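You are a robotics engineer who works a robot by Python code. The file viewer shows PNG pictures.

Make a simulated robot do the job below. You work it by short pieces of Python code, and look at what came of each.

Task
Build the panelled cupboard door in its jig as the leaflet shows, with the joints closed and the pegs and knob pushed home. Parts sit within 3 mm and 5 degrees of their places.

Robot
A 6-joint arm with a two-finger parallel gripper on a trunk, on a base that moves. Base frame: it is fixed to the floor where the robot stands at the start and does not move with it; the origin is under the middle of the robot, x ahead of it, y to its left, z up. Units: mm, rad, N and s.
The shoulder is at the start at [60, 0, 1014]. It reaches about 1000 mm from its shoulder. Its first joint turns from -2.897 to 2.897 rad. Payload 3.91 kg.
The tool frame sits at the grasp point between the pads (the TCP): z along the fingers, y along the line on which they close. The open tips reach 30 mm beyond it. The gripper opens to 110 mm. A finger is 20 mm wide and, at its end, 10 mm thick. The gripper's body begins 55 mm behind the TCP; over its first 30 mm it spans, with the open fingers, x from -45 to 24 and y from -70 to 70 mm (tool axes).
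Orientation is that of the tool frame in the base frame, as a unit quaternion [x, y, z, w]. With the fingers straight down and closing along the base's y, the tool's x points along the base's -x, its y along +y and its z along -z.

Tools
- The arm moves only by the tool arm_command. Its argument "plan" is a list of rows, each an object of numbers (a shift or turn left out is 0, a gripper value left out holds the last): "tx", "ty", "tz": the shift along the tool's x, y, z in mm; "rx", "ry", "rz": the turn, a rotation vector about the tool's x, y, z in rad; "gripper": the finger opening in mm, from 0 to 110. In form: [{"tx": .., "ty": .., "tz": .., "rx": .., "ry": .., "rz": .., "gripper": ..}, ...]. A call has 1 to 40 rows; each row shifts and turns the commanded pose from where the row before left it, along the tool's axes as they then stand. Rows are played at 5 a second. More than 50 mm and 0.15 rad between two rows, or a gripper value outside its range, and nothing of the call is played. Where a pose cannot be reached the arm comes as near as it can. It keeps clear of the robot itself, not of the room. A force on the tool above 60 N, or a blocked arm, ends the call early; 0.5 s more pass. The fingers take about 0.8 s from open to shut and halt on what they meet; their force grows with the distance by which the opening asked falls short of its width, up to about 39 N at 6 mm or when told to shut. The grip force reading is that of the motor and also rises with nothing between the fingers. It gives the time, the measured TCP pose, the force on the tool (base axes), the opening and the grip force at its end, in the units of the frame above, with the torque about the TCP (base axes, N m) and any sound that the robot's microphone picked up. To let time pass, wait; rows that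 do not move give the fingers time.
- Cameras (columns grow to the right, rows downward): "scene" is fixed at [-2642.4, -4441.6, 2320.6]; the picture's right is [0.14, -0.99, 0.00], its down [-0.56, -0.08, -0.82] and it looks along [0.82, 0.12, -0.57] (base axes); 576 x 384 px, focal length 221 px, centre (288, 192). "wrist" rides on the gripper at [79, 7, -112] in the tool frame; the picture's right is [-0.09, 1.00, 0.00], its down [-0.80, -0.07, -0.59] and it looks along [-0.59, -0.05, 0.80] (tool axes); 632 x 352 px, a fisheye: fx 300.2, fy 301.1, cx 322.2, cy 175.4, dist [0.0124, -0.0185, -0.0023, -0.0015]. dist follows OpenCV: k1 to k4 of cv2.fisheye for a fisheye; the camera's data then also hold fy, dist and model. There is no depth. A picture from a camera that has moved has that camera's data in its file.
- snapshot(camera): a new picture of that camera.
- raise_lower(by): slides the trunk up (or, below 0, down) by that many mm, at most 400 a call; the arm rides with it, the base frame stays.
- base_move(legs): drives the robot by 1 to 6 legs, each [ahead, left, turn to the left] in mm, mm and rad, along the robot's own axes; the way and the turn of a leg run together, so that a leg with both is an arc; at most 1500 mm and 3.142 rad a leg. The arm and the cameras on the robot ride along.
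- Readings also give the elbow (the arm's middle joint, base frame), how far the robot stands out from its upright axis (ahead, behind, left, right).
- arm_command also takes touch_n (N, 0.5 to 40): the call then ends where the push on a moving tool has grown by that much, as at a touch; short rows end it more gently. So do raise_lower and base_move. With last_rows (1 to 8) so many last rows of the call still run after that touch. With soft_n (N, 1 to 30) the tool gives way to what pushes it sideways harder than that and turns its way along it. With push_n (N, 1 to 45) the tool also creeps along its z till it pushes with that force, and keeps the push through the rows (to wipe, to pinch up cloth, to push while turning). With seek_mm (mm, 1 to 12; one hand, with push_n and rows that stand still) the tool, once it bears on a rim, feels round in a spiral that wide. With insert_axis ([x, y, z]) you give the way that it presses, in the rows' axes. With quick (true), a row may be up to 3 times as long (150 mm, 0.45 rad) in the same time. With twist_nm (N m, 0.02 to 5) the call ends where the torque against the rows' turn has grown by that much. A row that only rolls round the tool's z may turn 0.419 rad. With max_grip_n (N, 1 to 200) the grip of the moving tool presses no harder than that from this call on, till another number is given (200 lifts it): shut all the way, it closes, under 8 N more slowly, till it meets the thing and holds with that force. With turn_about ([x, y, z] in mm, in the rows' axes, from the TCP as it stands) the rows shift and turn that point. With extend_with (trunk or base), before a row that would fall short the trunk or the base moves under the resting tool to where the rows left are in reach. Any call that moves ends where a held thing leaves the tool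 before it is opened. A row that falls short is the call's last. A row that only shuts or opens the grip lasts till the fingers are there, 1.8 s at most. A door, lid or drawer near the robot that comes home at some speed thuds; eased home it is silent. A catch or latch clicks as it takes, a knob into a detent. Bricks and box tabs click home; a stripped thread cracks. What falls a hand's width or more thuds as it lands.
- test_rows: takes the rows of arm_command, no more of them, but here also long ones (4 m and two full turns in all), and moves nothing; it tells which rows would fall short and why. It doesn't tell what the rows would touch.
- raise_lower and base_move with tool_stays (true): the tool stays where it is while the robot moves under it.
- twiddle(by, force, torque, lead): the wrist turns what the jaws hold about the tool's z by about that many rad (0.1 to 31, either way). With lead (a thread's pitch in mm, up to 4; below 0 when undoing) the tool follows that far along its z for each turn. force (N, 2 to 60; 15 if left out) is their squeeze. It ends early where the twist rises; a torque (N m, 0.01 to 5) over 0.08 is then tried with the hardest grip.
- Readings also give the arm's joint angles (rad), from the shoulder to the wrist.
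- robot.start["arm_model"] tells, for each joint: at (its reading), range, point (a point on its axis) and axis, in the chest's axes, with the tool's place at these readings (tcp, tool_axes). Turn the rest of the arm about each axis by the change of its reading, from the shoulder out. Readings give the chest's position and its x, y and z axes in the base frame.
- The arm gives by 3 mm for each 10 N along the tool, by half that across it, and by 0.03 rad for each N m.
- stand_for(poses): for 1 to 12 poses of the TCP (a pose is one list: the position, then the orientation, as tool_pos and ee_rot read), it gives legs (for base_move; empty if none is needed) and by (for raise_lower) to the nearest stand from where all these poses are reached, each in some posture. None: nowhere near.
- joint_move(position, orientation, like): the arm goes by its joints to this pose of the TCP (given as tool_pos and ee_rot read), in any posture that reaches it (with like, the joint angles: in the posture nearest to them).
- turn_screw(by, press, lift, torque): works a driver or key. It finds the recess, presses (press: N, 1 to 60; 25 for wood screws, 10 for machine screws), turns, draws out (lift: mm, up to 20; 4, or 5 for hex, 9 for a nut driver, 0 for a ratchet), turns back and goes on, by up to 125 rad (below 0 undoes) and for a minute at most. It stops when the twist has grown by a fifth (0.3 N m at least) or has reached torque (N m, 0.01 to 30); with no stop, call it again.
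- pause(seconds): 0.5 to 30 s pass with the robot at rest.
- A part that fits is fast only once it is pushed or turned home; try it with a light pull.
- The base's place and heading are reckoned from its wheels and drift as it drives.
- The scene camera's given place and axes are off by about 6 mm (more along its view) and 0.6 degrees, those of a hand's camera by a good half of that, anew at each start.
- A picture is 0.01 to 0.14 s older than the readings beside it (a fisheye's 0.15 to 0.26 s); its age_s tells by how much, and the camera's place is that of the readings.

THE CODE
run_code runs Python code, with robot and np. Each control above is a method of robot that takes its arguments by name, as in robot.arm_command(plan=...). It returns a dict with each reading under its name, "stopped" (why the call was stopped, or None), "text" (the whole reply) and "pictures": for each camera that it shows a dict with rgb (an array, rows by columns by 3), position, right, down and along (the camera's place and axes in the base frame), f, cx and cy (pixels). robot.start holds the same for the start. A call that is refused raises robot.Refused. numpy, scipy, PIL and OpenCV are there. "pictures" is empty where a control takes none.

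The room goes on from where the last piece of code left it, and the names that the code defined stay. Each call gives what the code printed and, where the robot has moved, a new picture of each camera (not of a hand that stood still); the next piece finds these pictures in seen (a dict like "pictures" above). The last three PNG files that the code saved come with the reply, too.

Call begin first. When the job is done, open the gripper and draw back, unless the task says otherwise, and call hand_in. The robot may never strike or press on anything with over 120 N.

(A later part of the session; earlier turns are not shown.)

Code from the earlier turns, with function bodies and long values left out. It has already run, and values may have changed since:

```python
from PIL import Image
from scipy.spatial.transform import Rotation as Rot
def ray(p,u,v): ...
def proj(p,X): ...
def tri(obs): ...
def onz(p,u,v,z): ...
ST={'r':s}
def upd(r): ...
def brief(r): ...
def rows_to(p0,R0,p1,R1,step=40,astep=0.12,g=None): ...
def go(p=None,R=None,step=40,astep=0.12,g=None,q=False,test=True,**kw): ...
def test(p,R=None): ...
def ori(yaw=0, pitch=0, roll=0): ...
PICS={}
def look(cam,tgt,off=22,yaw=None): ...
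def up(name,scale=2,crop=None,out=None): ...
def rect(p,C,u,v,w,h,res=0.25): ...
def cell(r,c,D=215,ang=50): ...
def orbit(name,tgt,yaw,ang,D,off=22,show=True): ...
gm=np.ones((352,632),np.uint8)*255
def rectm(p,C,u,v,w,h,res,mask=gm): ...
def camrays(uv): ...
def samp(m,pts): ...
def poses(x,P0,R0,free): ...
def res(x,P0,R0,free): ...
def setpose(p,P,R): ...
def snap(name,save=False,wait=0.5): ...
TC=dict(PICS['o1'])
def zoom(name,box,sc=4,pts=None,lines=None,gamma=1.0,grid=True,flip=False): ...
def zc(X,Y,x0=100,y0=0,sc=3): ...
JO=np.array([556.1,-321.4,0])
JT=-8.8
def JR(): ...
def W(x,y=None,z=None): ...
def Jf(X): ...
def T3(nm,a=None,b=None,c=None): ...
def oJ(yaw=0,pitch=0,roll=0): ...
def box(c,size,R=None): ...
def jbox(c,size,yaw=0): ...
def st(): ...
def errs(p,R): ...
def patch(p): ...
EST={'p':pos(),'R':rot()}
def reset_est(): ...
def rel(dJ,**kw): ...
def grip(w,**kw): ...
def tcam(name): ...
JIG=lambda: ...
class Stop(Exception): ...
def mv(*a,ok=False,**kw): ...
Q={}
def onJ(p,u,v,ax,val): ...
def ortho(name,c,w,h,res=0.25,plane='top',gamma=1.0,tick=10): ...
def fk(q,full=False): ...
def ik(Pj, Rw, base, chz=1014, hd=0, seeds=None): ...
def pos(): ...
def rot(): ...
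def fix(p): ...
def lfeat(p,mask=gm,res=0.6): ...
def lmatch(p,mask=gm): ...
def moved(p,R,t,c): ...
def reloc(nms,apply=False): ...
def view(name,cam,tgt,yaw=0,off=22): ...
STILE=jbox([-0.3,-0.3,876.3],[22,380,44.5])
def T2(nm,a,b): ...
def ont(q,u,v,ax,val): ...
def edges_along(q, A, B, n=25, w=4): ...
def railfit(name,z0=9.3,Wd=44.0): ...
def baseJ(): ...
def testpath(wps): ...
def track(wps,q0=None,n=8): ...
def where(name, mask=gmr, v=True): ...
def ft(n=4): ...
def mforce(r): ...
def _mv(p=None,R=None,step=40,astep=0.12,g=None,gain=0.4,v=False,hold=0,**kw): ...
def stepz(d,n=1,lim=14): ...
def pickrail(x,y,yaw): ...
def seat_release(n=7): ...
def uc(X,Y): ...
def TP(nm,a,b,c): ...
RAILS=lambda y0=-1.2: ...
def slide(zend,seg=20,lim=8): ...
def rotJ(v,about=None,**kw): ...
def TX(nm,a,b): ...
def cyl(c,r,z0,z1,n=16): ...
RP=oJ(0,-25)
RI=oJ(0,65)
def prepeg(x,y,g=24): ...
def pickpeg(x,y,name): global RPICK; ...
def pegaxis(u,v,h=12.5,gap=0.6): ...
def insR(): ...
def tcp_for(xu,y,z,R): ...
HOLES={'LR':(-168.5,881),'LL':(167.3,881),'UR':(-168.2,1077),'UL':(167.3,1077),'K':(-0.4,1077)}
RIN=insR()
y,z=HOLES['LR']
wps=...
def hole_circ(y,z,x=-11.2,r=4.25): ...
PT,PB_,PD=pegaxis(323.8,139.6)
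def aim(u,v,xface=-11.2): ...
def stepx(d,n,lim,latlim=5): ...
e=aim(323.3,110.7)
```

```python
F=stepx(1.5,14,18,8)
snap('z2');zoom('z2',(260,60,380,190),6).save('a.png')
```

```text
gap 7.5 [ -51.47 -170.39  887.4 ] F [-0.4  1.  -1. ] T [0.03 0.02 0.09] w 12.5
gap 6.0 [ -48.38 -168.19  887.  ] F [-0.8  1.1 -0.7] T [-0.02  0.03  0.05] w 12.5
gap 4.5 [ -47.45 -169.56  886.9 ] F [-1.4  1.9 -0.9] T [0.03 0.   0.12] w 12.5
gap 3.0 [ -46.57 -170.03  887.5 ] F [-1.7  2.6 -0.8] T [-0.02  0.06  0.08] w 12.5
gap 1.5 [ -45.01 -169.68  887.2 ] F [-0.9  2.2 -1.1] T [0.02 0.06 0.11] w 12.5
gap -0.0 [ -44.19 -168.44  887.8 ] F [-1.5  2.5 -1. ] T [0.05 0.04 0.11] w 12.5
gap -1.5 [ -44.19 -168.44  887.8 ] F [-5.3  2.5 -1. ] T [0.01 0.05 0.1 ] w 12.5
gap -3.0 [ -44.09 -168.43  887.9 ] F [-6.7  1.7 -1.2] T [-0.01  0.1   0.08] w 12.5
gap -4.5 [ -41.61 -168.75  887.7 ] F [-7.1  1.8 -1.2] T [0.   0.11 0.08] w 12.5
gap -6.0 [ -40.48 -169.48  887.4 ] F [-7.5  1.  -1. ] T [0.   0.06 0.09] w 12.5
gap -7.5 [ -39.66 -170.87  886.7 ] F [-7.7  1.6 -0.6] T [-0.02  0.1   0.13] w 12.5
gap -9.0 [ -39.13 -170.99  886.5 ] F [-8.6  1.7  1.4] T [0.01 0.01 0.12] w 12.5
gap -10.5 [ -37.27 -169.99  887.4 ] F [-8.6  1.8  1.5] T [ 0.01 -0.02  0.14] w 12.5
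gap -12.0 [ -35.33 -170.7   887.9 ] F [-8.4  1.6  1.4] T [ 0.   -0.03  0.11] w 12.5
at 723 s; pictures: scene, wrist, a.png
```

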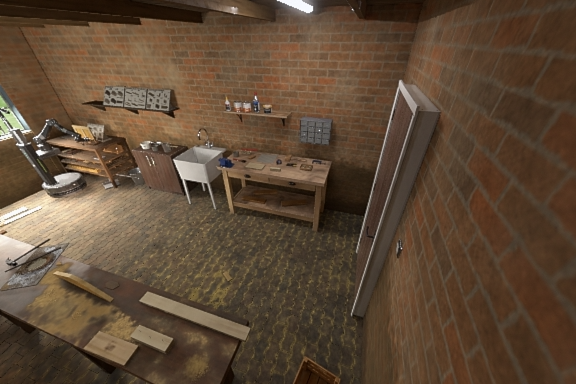

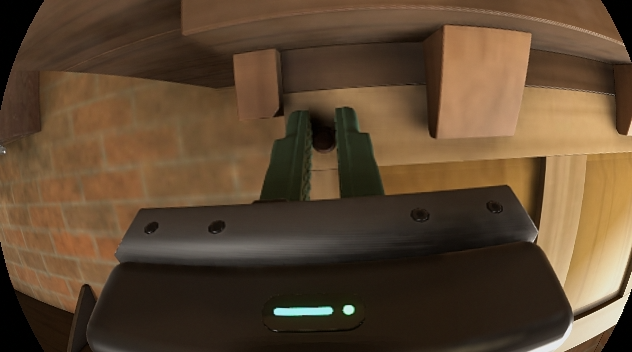

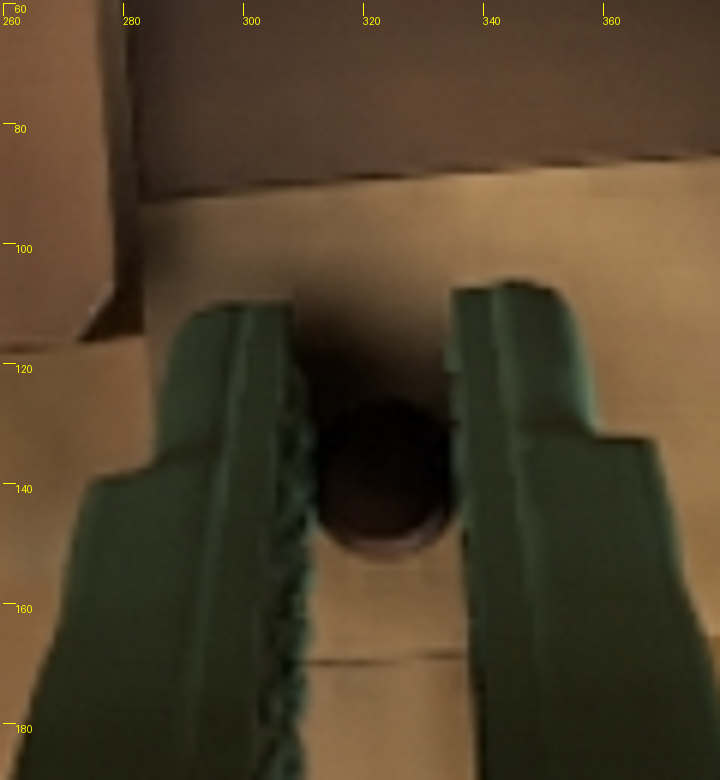

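```python
rel([-3,0,0],step=1.5,v=True)
grip(30);reset_est()
rel([-40,0,15],step=10)
mv(W(-110,-168,960),oJ(0,45),step=20,g=110)
view('aa1',[-250,-100,1010],[-10,-100,870],yaw=0);where('aa1',gm)
mv(W(-120,-168,990),oJ(0,0),step=20)
view('aa2',[-150,-170,1090],[-30,-170,870],yaw=0)
L=STILE+jbox([0,0,815],[138,438,26])
zoom('aa1',(100,0,560,210),3,lines=L).save('a.png');zoom('aa2',(200,0,500,210),4,lines=L).save('b.png')
```

```text
J [ -35.45 -170.62  887.6 ] z [0.91, -0.003, -0.416] y [0.003, 1.0, -0.001] FJ [-1.4 -0.1  0.4] TJ [ 0.02 -0.02  0.  ] w 12.5 gf 39.0 stop None
aa1 [-118.34 -107.87  969.3 ]
no leaflet
aa2 [ -58.6 -179.2  986.5]
at 733 s; pictures: scene, wrist, a.png, b.png
```

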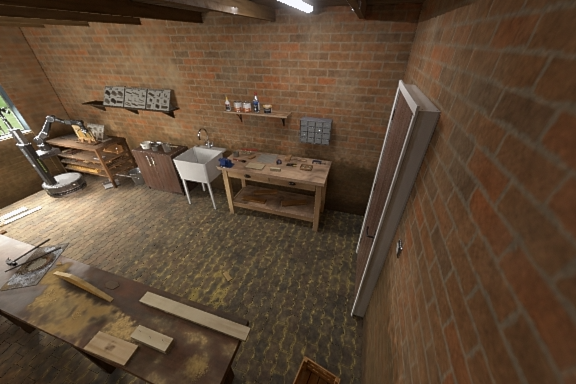

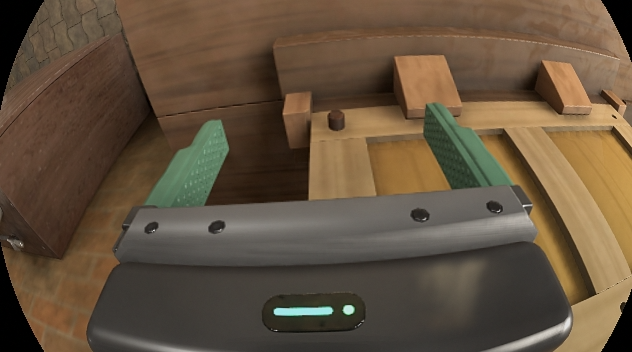

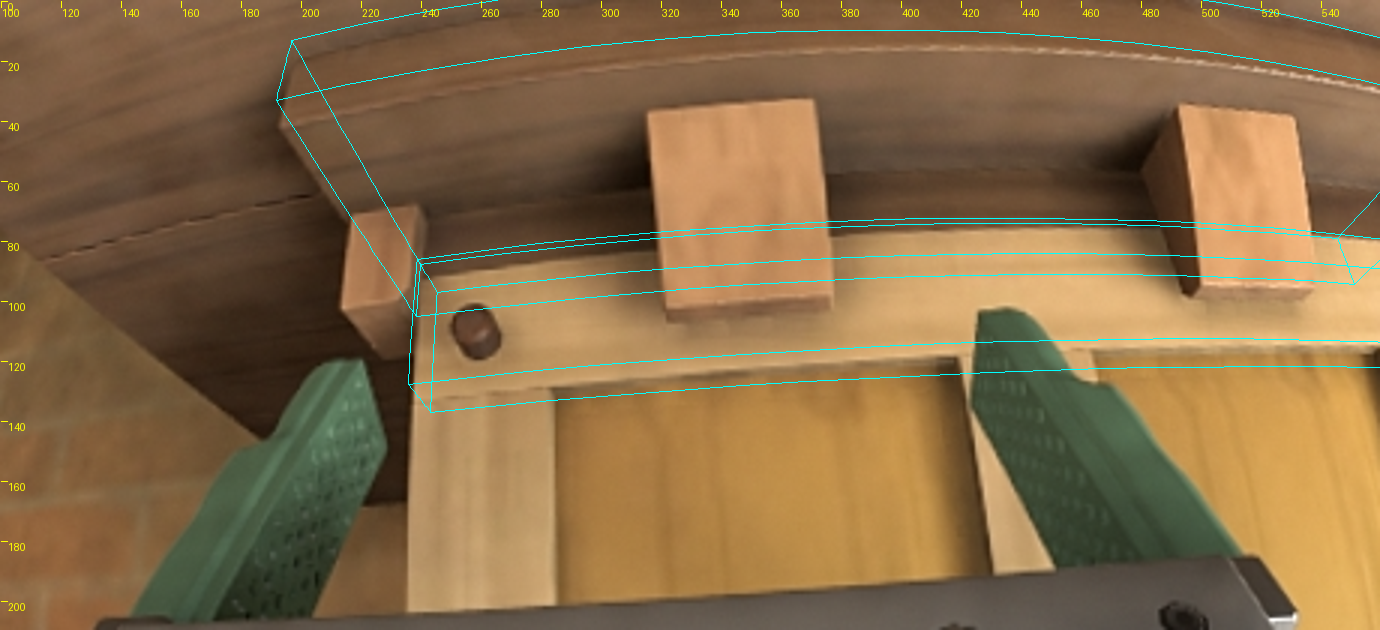

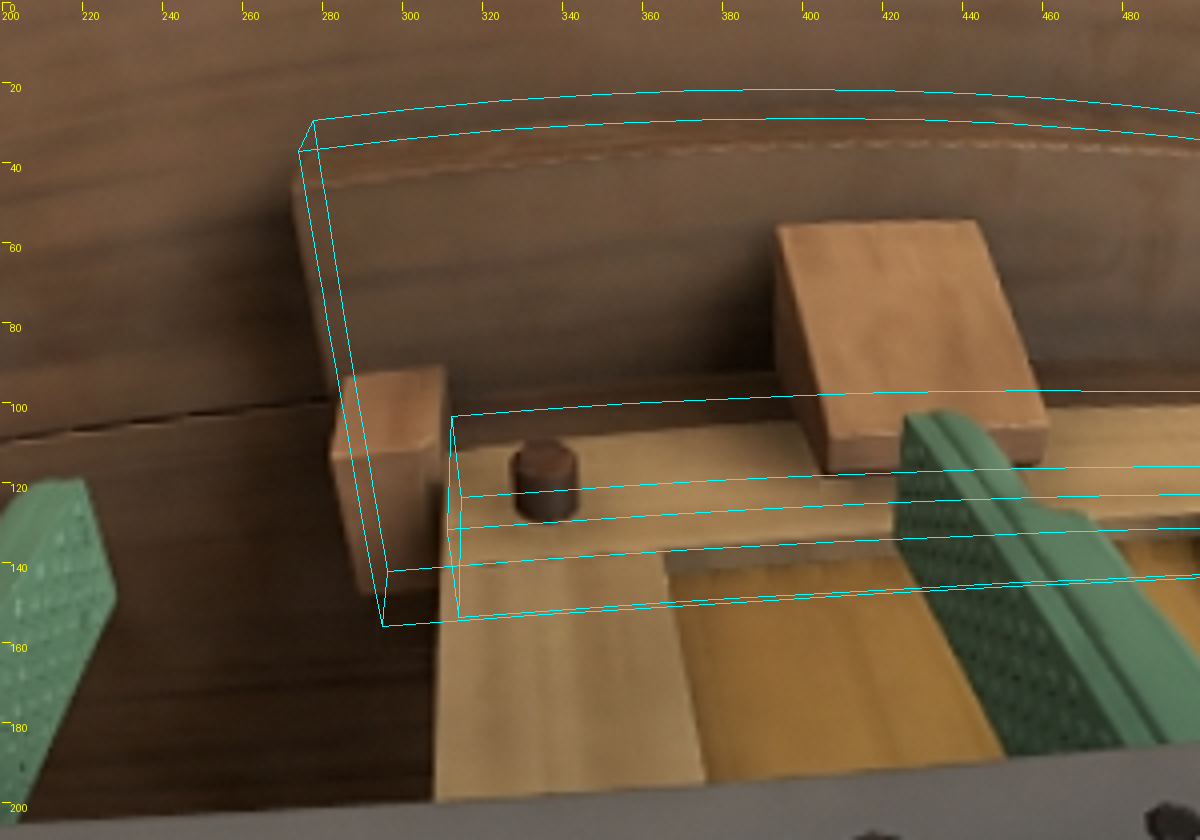

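```python
mv(W(-125,-168,1000),oJ(0,10),step=20)
view('aa3',[-240,20,1060],[-30,20,850],yaw=0)
zoom('aa3',(100,0,560,210),3,lines=jbox([0,0,815],[138,438,26])).save('a.png')
print(onJ(PICS['aa1'],*zc(281,124),2,828),onJ(PICS['aa2'],*zc(292,188,200,0,4),2,828))
print('orig',Q['baseR'],Q['baseL'],[onJ(PICS['k1'],*zc(*a),2,828) for a in[(75,166),(1296,81)]],[onJ(PICS['k2'],*zc(*a),2,828) for a in[(154,155),(1217,72)]])
```

```text
aa3 [-125.39   12.28  986.5 ]
[ -58.58 -222.04  828.  ] [ -60.48 -221.94  828.  ]
orig [ -69.09 -219.06  827.19] [-68.98 218.99 827.86] [array([ -69.87, -218.28,  828.  ]), array([-69.24, 217.85, 828.  ])] [array([ -69.06, -218.48,  828.  ]), array([-69.24, 219.73, 828.  ])]
at 737 s; pictures: scene, wrist, a.png
```

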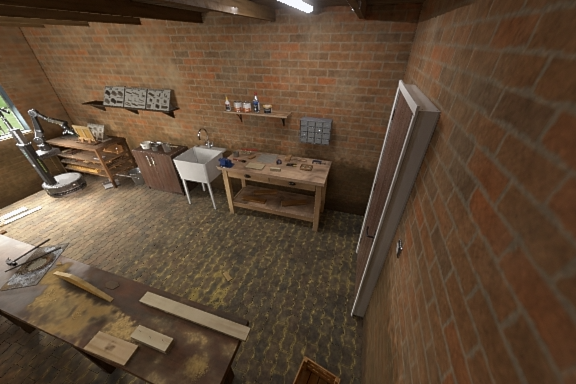

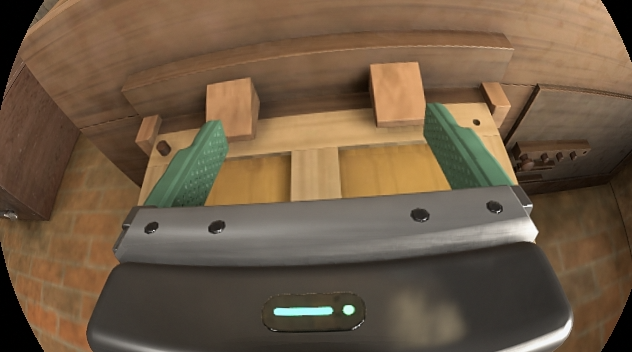

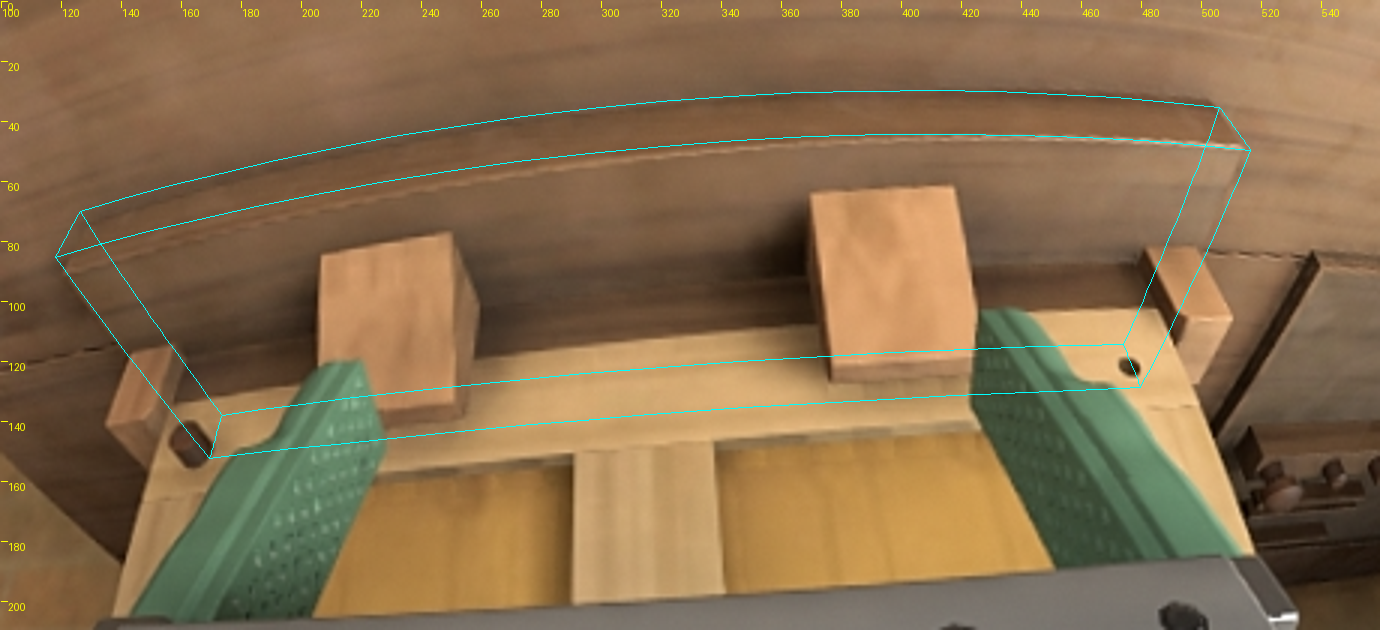

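```python
cR=onJ(PICS['aa3'],*zc(63,272),2,828);cL=onJ(PICS['aa3'],*zc(1243,146),2,828);print(cR,cL)
cR=(cR+np.array([-59.5,-222,828]))/2
FR={'tray':(JO.copy(),JT)}
a=np.degrees(np.arctan2(cR[0]-cL[0],cL[1]-cR[1]));c=(cR+cL)/2+Rot.from_euler('z',a,degrees=True).apply([69.2,0,0]);c[2]=0
print(a,c);FR['door']=(W(c),JT+a)
def use(n):
    global JO,JT,RP,RI
    JO,JT=FR[n][0].copy(),FR[n][1];RP=oJ(0,-25);RI=oJ(0,65)
use('tray')
mv(W(-125,100,990),oJ(0),step=25)
mv(W(-110,400,970),oJ(0),step=30)
prepeg(150.2,469.6)
zoom('y0',(285,95,360,185),8,gamma=0.6,lines=cyl((150.2,469.6),6.5,828,839)).save('b.png')
pickpeg(150.2,469.6,'y2')
```

```text
[ -60.99 -220.49  828.  ] [-70.57 214.83 828.  ]
1.3562091128676872 [ 3.77 -1.57  0.  ]
J [156.72 469.67 880.3 ] z [-0.423, -0.004, -0.906] y [-0.004, 1.0, -0.003] FJ [-0.4 -0.8 -0.6] TJ [ 0.01 -0.01  0.01] w 24.0 gf 0.0 stop None
J [157.  468.5 861.1] z [-0.423, 0.001, -0.906] y [0.005, 1.0, -0.001] FJ [ 0.3 -1.  -0.1] TJ [-0.01  0.02  0.02] w 24.0 gf 0.1 stop stopped in row 8: the force on the tool changed by as much as was asked; the commanded pose now lies on the row's line, as far along as the tool got
J [157.02 468.4  861.6 ] z [-0.425, -0.001, -0.905] y [0.004, 1.0, -0.003] FJ [ 0.5 -0.1 -0.9] TJ [0.02 0.02 0.01] w 12.3 gf 38.7 stop None
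J [156.97 468.69 866.2 ] z [-0.425, -0.001, -0.905] y [0.004, 1.0, -0.003] FJ [-0.2 -0.   0. ] TJ [-0.    0.01  0.  ] w 12.3 gf 39.6 stop None
J [155.94 468.84 897.8 ] z [-0.425, -0.001, -0.905] y [0.004, 1.0, -0.003] FJ [-0.7  0.1 -0.4] TJ [ 0.01 -0.02  0.01] w 12.3 gf 39.2 stop None
at 755 s; pictures: scene, wrist, b.png, a.png
```

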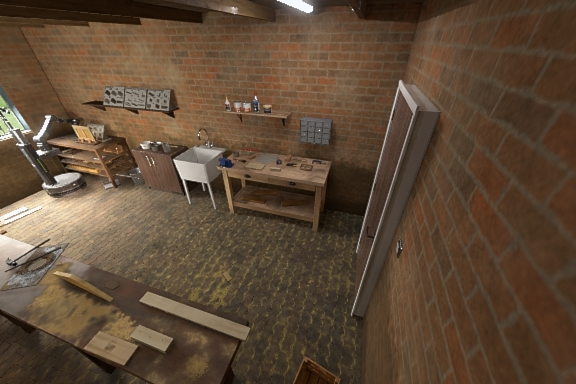

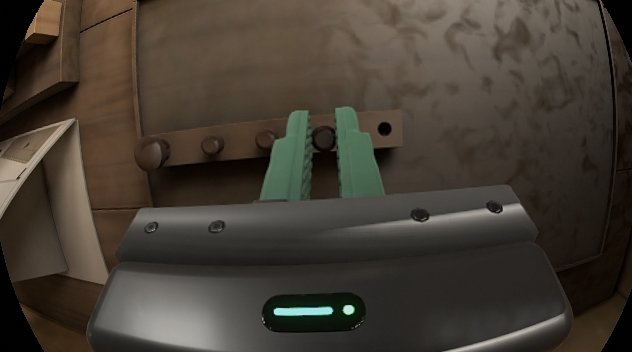

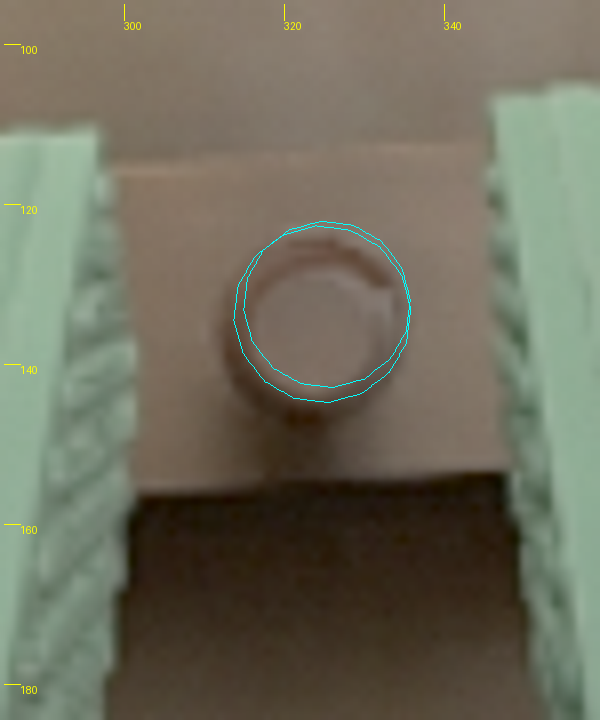

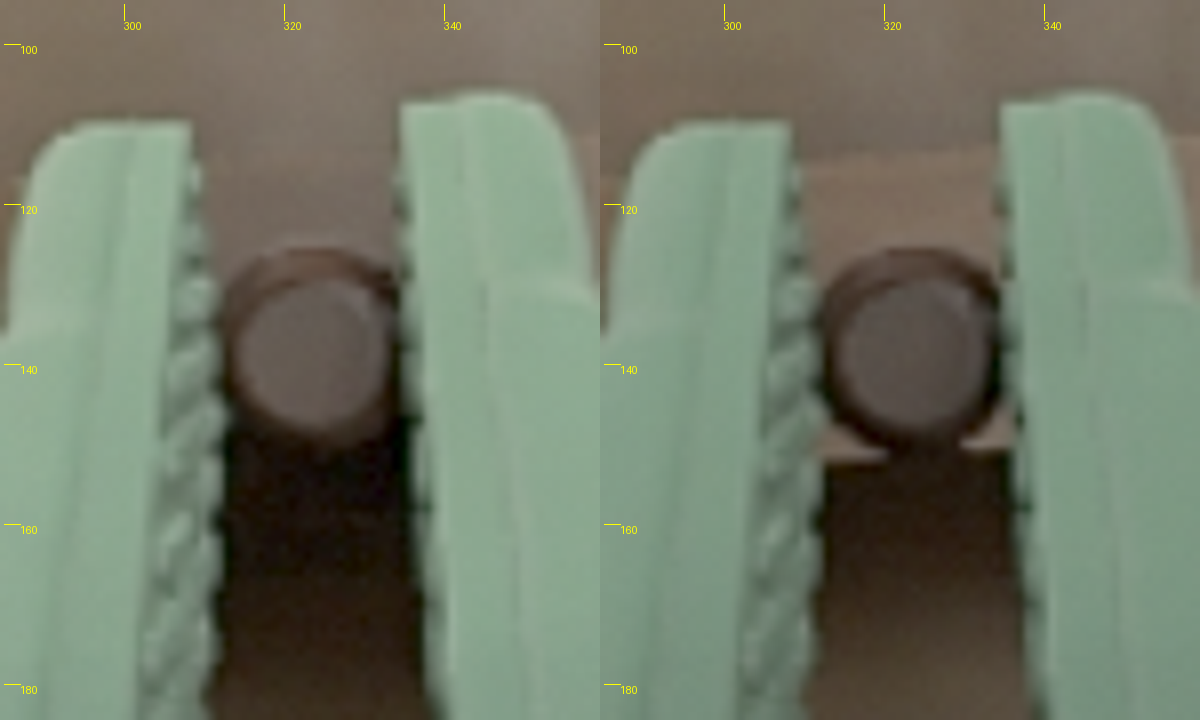

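```python
def bring(key,dz=16,ymid=None):
    global RIN
    use('door');RIN=insR();y,z=HOLES[key]
    ym=min(y,60)
    wps=[(W(110,460,955),oJ(0,-10)),(W(-120,380,960),oJ(0)),(W(-120,ym,max(960,z+20)),oJ(0)),(W(-105,ym,z+50),RIN),(W(-100,y,z+45),RIN),(tcp_for(-11-32,y,z+dz,RIN),RIN)]
    t=testpath(wps+[(tcp_for(-11,y,z,RIN),RIN)]);print(t)
    if 'every' not in t: return
    for w in wps: mv(*w,step=16,astep=0.07)
    st();snap('z1');print(ST['r']['joint angles'])
    zoom('z1',(290,85,360,165),10,lines=hole_circ(y,z)).save('a.png')
PT,PB_,PD=pegaxis(323.8,138.5)
bring('LL')
```

```text
13
every row is in reach
J [-73.48 165.34 902.6 ] z [0.907, 0.003, -0.421] y [-0.002, 1.0, 0.002] FJ [-0.2  0.1  0.1] TJ [-0.03 -0.03  0.03] w 12.3 gf 39.0 stop None
[0.951, 0.634, 0.0, 2.042, 1.909, 0.922, -2.651]
at 773 s; pictures: scene, wrist, a.png
```

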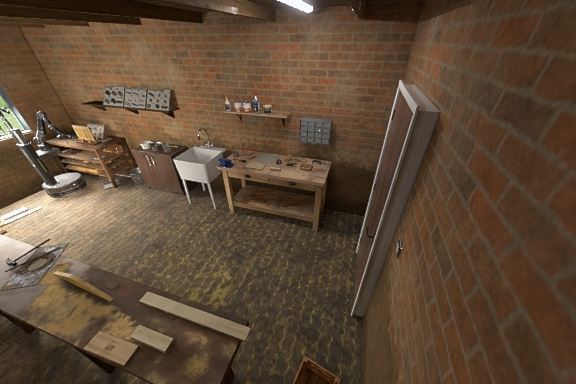

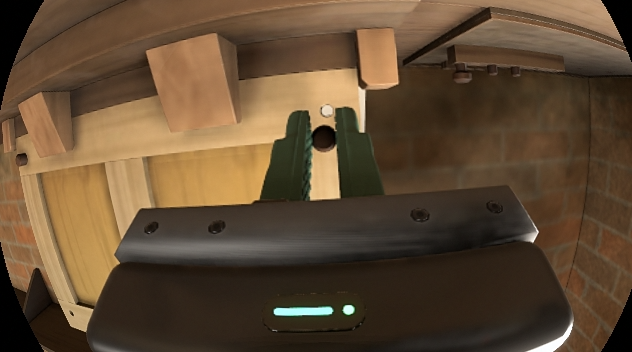

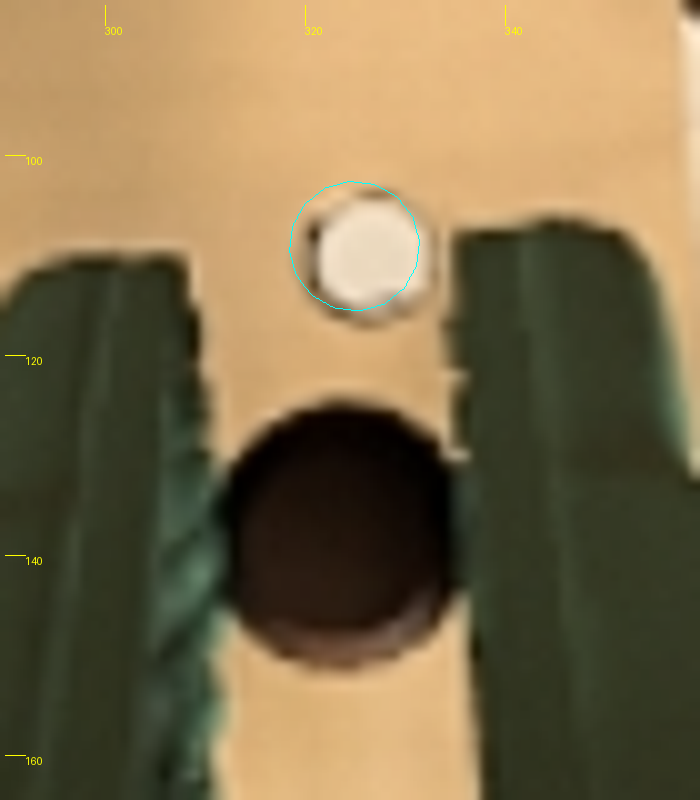

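```python
def gap(): return -11.2-Jf(EST['p']+EST['R'].apply(PB_))[0]
def feed(lim=4,g_end=-4,start=23.5):
    if gap()>start: rel([gap()-start,0,0],step=3,touch_n=3)
    F0=np.zeros(3)
    while gap()>g_end:
        d=1.0 if (gap()>17 or gap()<3.5) else 2.0
        r=rel([d,0,0],hold=3);F=mforce(r)
        print('gap %.1f'%gap(),Jf(pos()),'F',F.round(1),'T',JR().inv().apply(r['wrist_torque']).round(2),'w',r['width'])
        if -F[0]>lim or np.hypot(F[1],F[2])>5: break
        if np.hypot(F[1],F[2])>1.0: rel([0,*np.clip(F[1:]*0.2,-0.5,0.5)])
    return F
e=aim(326.5,110.2);print(e)
rel([0,e[1]+0.4,e[2]-0.3],step=5)
F=feed(4.5)
```

```text
hole [-11.2  168.21 881.98] head base [-42.38 166.78 896.74] dir [1. 0. 0.]
[ 31.18   1.41 -14.77]
gap 22.5 [-66.58 169.58 888.8 ] F [ 0.2  0.  -0.1] T [-0.04  0.05  0.02] w 12.3
gap 21.5 [-64.23 168.58 887.4 ] F [-0.3  0.4  0.1] T [0.02 0.02 0.03] w 12.3
gap 20.5 [-62.61 167.78 888.3 ] F [-0.1 -0.3  0.4] T [-0.02  0.02 -0.03] w 12.3
gap 19.5 [-62.4 167.  888.2] F [-1.  -0.9  0.2] T [-0.06 -0.03 -0.06] w 12.3
gap 18.5 [-61.88 166.87 888.7 ] F [-1.9 -1.4 -0.5] T [-0.02  0.06 -0.08] w 12.3
gap 17.5 [-62.41 167.81 887.6 ] F [-2.1 -1.7  0.4] T [-0.02  0.02 -0.11] w 12.3
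gap 16.5 [-59.32 167.31 886.5 ] F [-0.2 -0.4  0.6] T [-0.    0.01 -0.04] w 12.3
gap 14.5 [-58.08 167.88 887.6 ] F [-0.3 -0.7 -0.5] T [-0.02  0.02  0.  ] w 12.3
gap 12.5 [-55.97 167.15 886.4 ] F [-0.8  0.7  0.6] T [ 0.01 -0.03  0.03] w 12.3
gap 10.5 [-54.4  167.46 887.9 ] F [-0.2 -0.1  0.1] T [ 0.04 -0.    0.  ] w 12.3
gap 8.5 [-52.97 167.34 887.3 ] F [-0.2  0.1 -0.9] T [0.03 0.03 0.02] w 12.3
gap 6.5 [-48.36 167.55 887.6 ] F [ 0.1 -0.2 -0.4] T [-0.03 -0.03 -0.05] w 12.3
gap 4.5 [-48.04 168.2  887.  ] F [-0.7 -1.   1.1] T [ 0.03 -0.11 -0.03] w 12.3
gap 2.5 [-46.19 168.74 888.4 ] F [-0.3 -1.4 -0.6] T [-0.    0.01 -0.11] w 12.3
gap 1.5 [-44.99 167.29 887.1 ] F [-0.1 -0.1  1.4] T [-0.03 -0.02  0.03] w 12.3
gap 0.5 [-43.41 168.3  888.8 ] F [-0.4  0.7 -0.6] T [-0.    0.01  0.02] w 12.3
gap -0.5 [-43.23 168.43 888.3 ] F [-0.2  0.3  0.2] T [-0.02  0.02  0.01] w 12.3
gap -1.5 [-42.81 167.58 887.9 ] F [-0.2 -0.4 -0.1] T [-0.01 -0.    0.04] w 12.3
gap -2.5 [-42.56 167.21 888.1 ] F [-2.1  0.7 -1.5] T [-0.04  0.06  0.03] w 12.3
gap -3.5 [-42.46 167.22 888.1 ] F [-2.8 -0.3 -1.3] T [ 0.06  0.09 -0.03] w 12.3
gap -4.5 [-42.47 167.32 888.  ] F [-5.1 -1.7  1. ] T [ 0.    0.04 -0.08] w 12.3
at 797 s; pictures: scene, wrist
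```

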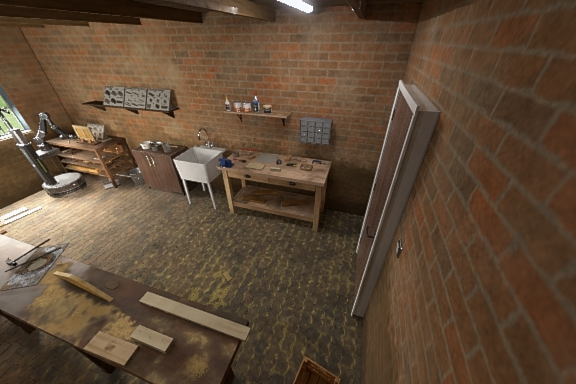

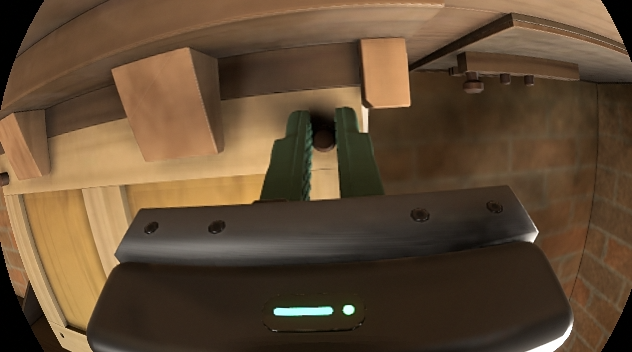

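```python
def leave():
    rel([-2,0,0],step=1.5)
    grip(30);reset_est()
    rel([-40,0,12],step=10)
    snap('lv');zoom('lv',(260,60,380,190),5).save('c.png')
    p=Jf(EST['p']);z=max(960,p[2])
    mv(W(-105,min(p[1],60),z),RI,step=25)
    mv(W(-125,min(p[1],60),z),oJ(0),step=25)
    use('tray')
    mv(W(-120,400,970),oJ(0),step=35)
leave()
prepeg(150.4,429.4)
pickpeg(150.4,429.4,'y3')
```

```text
J [157.4  429.08 878.8 ] z [-0.425, -0.006, -0.905] y [-0.002, 1.0, -0.005] FJ [ 0.1 -0.7 -0.4] TJ [-0.    0.03  0.01] w 24.3 gf 0.1 stop None
J [157.38 429.18 860.3 ] z [-0.423, -0.005, -0.906] y [-0.0, 1.0, -0.006] FJ [-0.8  0.7  0. ] TJ [-0.03 -0.    0.03] w 24.3 gf 0.0 stop stopped in row 8: the force on the tool changed by as much as was asked; the commanded pose now lies on the row's line, as far along as the tool got
J [156.21 428.9  861.3 ] z [-0.423, 0.002, -0.906] y [-0.001, 1.0, 0.003] FJ [ 0.6 -1.  -0.1] TJ [ 0.01 -0.01  0.01] w 12.5 gf 38.8 stop None
J [155.28 429.06 867.9 ] z [-0.423, 0.004, -0.906] y [-0.0, 1.0, 0.005] FJ [ 0.5  0.8 -1. ] TJ [ 0.01  0.   -0.02] w 12.5 gf 39.5 stop None
J [156.82 428.89 897.9 ] z [-0.423, 0.002, -0.906] y [-0.001, 1.0, 0.003] FJ [-0.   0.3  0.6] TJ [-0.    0.01 -0.02] w 12.5 gf 38.8 stop None
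at 820 s; pictures: scene, wrist, c.png, a.png
```

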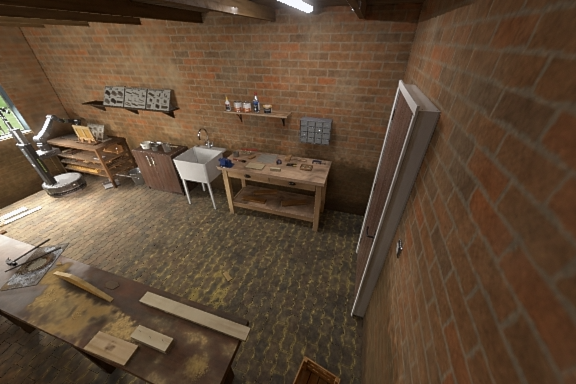

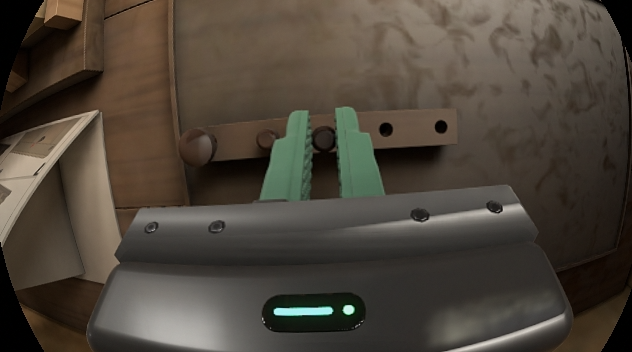

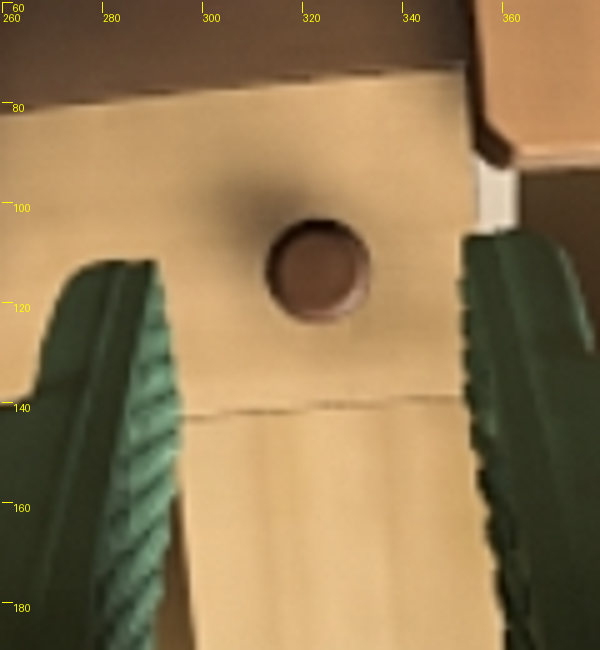

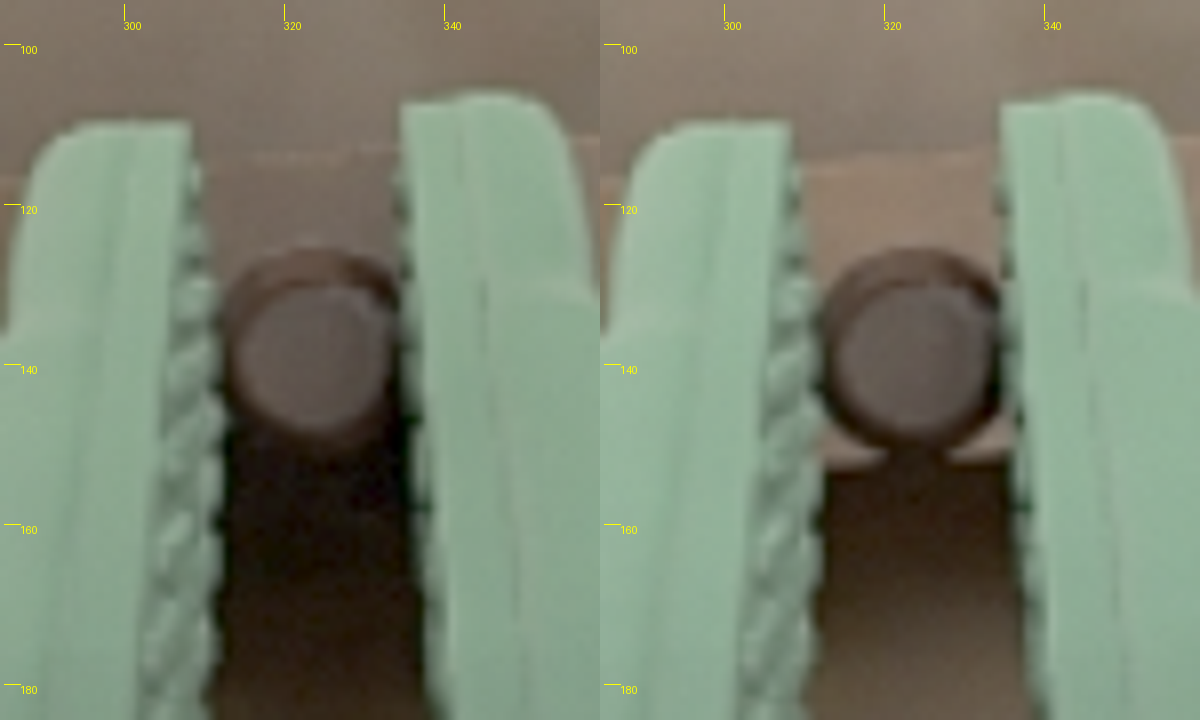

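```python
PT,PB_,PD=pegaxis(323.8,139.0)
bring('UR')
```

```text
14
every row is in reach
J [ -74.57 -168.89 1099.3 ] z [0.906, -0.004, -0.423] y [0.005, 1.0, 0.002] FJ [-0.2  0.3  1. ] TJ [ 0.01 -0.02  0.  ] w 12.5 gf 39.1 stop None
[1.197, 0.688, 0.0, 1.03, 1.159, 1.183, -1.555]
at 840 s; pictures: scene, wrist, a.png
```

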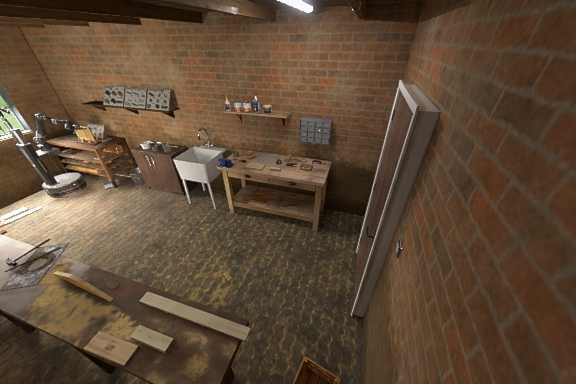

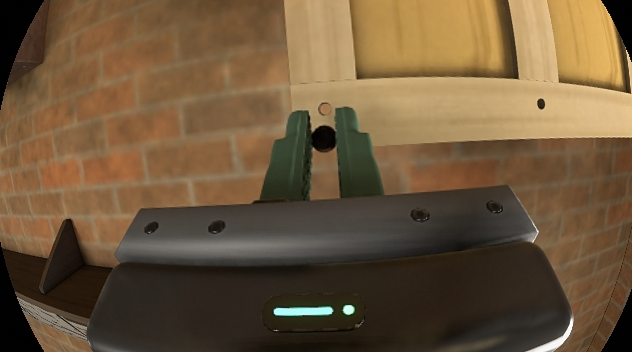

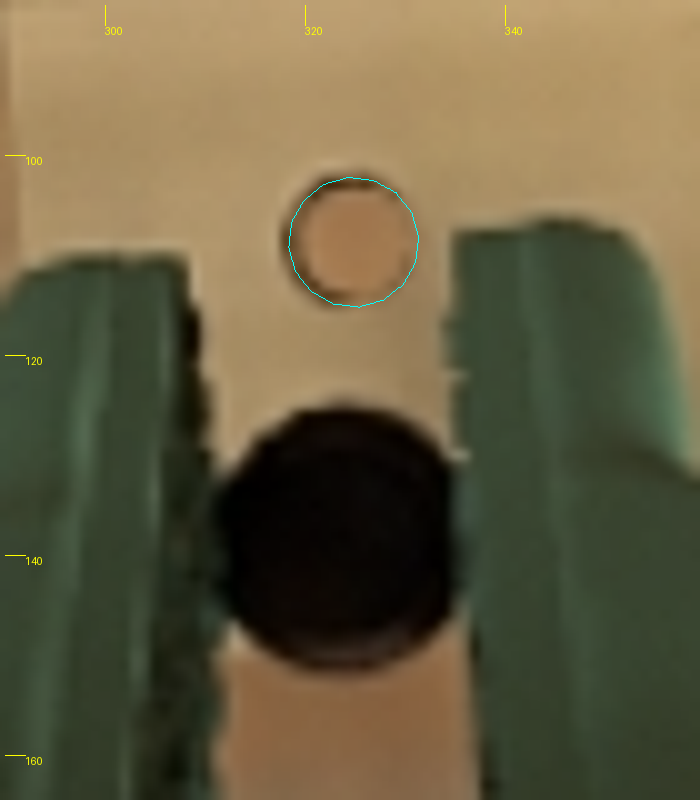

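```python
e=aim(324.4,108.3);print(e)
rel([0,e[1],e[2]-0.2],step=5)
F=feed(2.5,g_end=-5)
```

```text
hole [ -11.2  -168.36 1076.72] head base [ -42.82 -168.28 1093.09] dir [ 1.  0. -0.]
[ 31.62  -0.08 -16.37]
gap 22.5 [ -66.17 -169.9  1081.2 ] F [-0.   0.3  0. ] T [-0.02 -0.01  0.01] w 12.5
gap 21.5 [ -65.18 -170.47 1082.9 ] F [ 0.2 -0.1  0.4] T [-0.01  0.01 -0.01] w 12.5
gap 20.5 [ -64.75 -170.72 1082.4 ] F [ 0.3 -0.1  0.1] T [-0.02 -0.01  0.04] w 12.5
gap 19.5 [ -62.83 -169.96 1083.3 ] F [-0.1 -0.2 -0. ] T [0.01 0.01 0.  ] w 12.5
gap 18.5 [ -61.64 -169.8  1081.8 ] F [-0.4 -0.4  0.9] T [-0.   -0.07 -0.03] w 12.5
gap 17.5 [ -60.1 -170.  1082.5] F [-0.2 -0.3  0.5] T [ 0.01 -0.02 -0.01] w 12.5
gap 16.5 [ -60.13 -169.   1081.9 ] F [-0.7 -0.2  0.4] T [ 0.01  0.01 -0.04] w 12.5
gap 14.5 [ -59.52 -169.83 1083.4 ] F [-0.6  0.6  0.7] T [-0.02 -0.    0.04] w 12.5
gap 12.5 [ -56.48 -169.93 1081.7 ] F [-1.3 -0.5  2. ] T [ 0.01 -0.13  0.03] w 12.5
gap 10.5 [ -53.65 -169.25 1084.2 ] F [-1.1 -0.5  0.7] T [ 0.   -0.03  0.01] w 12.5
gap 8.5 [ -51.23 -169.23 1084.  ] F [-0.5  1.5  1.5] T [ 0.01 -0.07  0.  ] w 12.5
gap 6.5 [ -50.89 -169.49 1083.1 ] F [-1.6  1.   2. ] T [ 0.04 -0.12  0.  ] w 12.5
gap 4.5 [ -47.77 -168.68 1085.3 ] F [ 0.2 -0.1 -0.1] T [-0.    0.02  0.05] w 12.5
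gap 2.5 [ -45.74 -168.81 1084.2 ] F [ 0.1  0.3 -0.4] T [0.01 0.   0.03] w 12.5
gap 1.5 [ -45.74 -168.81 1084.2 ] F [-0.5  0.3 -0.4] T [-0.02  0.01  0.02] w 12.5
gap 0.5 [ -43.86 -168.46 1083.7 ] F [-0.1  0.1 -0.2] T [-0.02  0.04 -0.01] w 12.5
gap -0.5 [ -41.85 -169.2  1082.7 ] F [ 0.   0.2 -0.6] T [-0.01  0.02  0.02] w 12.5
gap -1.5 [ -42.23 -168.65 1084.7 ] F [-0.3  0.1 -0.7] T [-0.03  0.04  0.03] w 12.5
gap -2.5 [ -42.23 -168.65 1084.7 ] F [-0.4  0.4 -0.5] T [-0.02  0.06  0.01] w 12.5
gap -3.5 [ -40.43 -167.71 1084.8 ] F [-0.5 -0.2 -0.8] T [-0.01  0.03 -0.01] w 12.5
gap -4.5 [ -38.88 -168.81 1082.7 ] F [-0.5 -0.1 -0.3] T [-0.02  0.04 -0.02] w 12.5
gap -5.5 [ -36.02 -169.04 1084.2 ] F [-0.5  0.9 -0.8] T [0.03 0.02 0.03] w 12.5
at 865 s; pictures: scene, wrist
```

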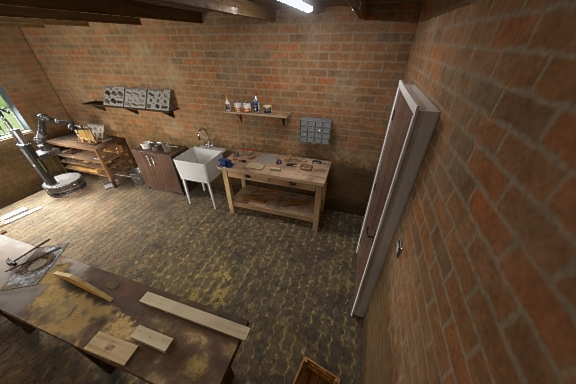

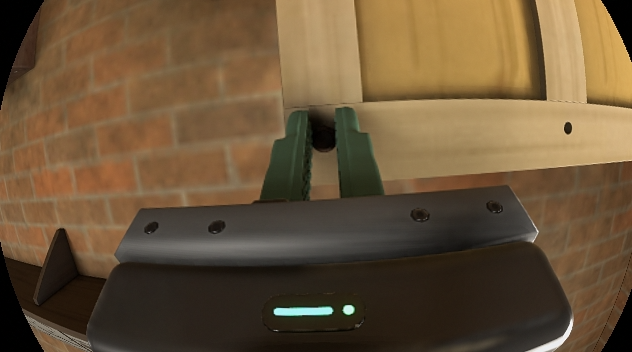

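```python
rel([-1.5,0,0],step=1)
leave()
prepeg(150.4,389.4)
pickpeg(150.4,389.4,'y4')
```

```text
J [154.93 385.99 880.7 ] z [-0.423, -0.004, -0.906] y [-0.004, 1.0, -0.003] FJ [ 0.5 -0.4 -0.1] TJ [0.03 0.   0.01] w 24.5 gf 0.1 stop None
J [155.91 390.09 860.7 ] z [-0.422, -0.006, -0.906] y [-0.003, 1.0, -0.005] FJ [ 0.4  0.5 -0.2] TJ [-0.02  0.02 -0.01] w 24.5 gf 0.0 stop stopped in row 9: the force on the tool changed by as much as was asked; the commanded pose now lies on the row's line, as far along as the tool got
J [155.81 390.07 861.  ] z [-0.423, -0.003, -0.906] y [-0.0, 1.0, -0.004] FJ [-0.2  0.3 -0.8] TJ [0. 0. 0.] w 12.2 gf 39.2 stop None
J [155.14 391.08 867.3 ] z [-0.421, -0.006, -0.907] y [-0.003, 1.0, -0.005] FJ [ 0.9 -0.6  1.1] TJ [-0.03 -0.    0.03] w 12.2 gf 38.8 stop None
J [156.66 389.8  897.1 ] z [-0.423, -0.003, -0.906] y [-0.0, 1.0, -0.004] FJ [ 0.7  1.  -0.2] TJ [0.   0.   0.02] w 12.2 gf 38.7 stop None
at 890 s; pictures: scene, wrist, c.png, a.png
```

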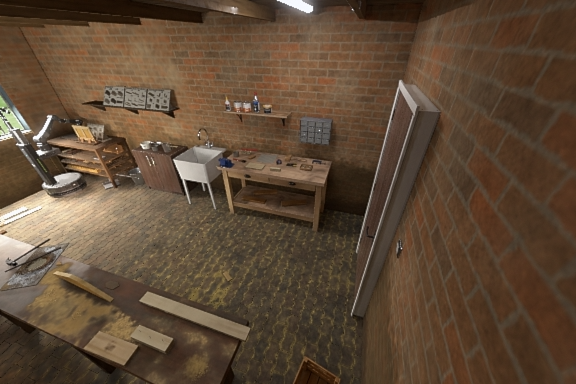

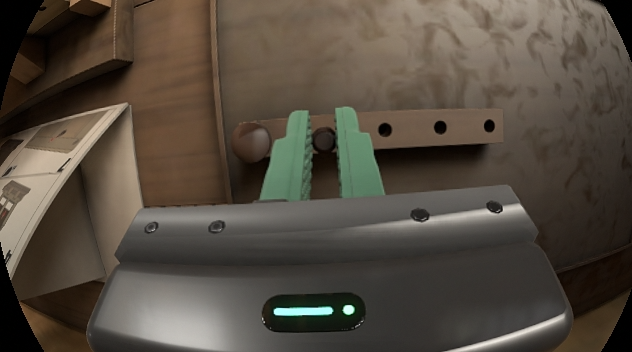

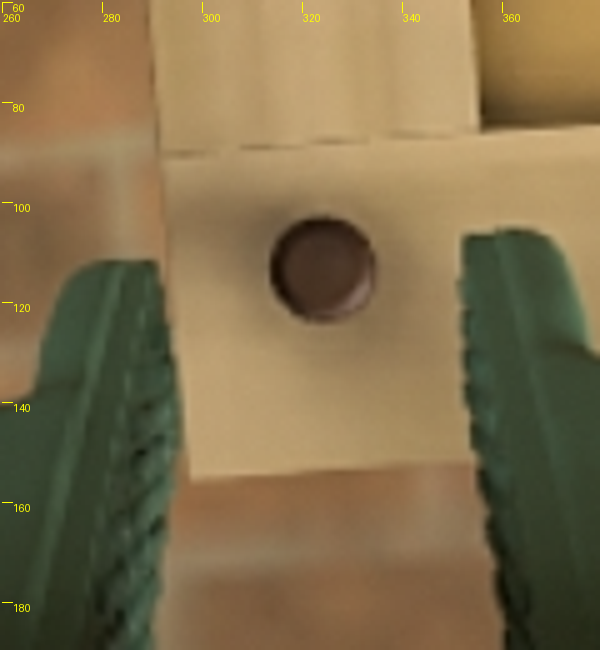

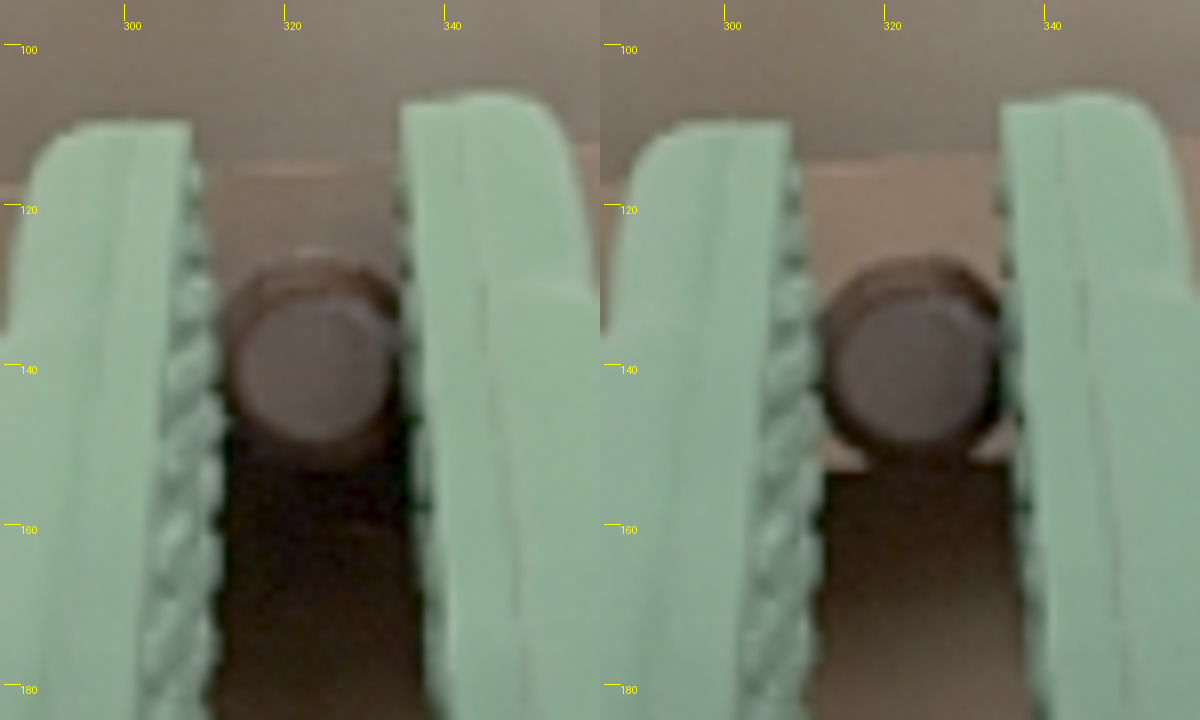

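```python
PT,PB_,PD=pegaxis(323.8,140.3)
bring('UL')
```

```text
13
every row is in reach
J [ -74.13  168.68 1098.  ] z [0.906, -0.001, -0.422] y [0.002, 1.0, 0.002] FJ [-0.5  1.3 -0.6] TJ [ 0.02  0.   -0.01] w 12.2 gf 39.3 stop None
[0.803, 0.065, 0.0, 1.862, 1.304, 0.761, -1.635]
at 909 s; pictures: scene, wrist, a.png
```

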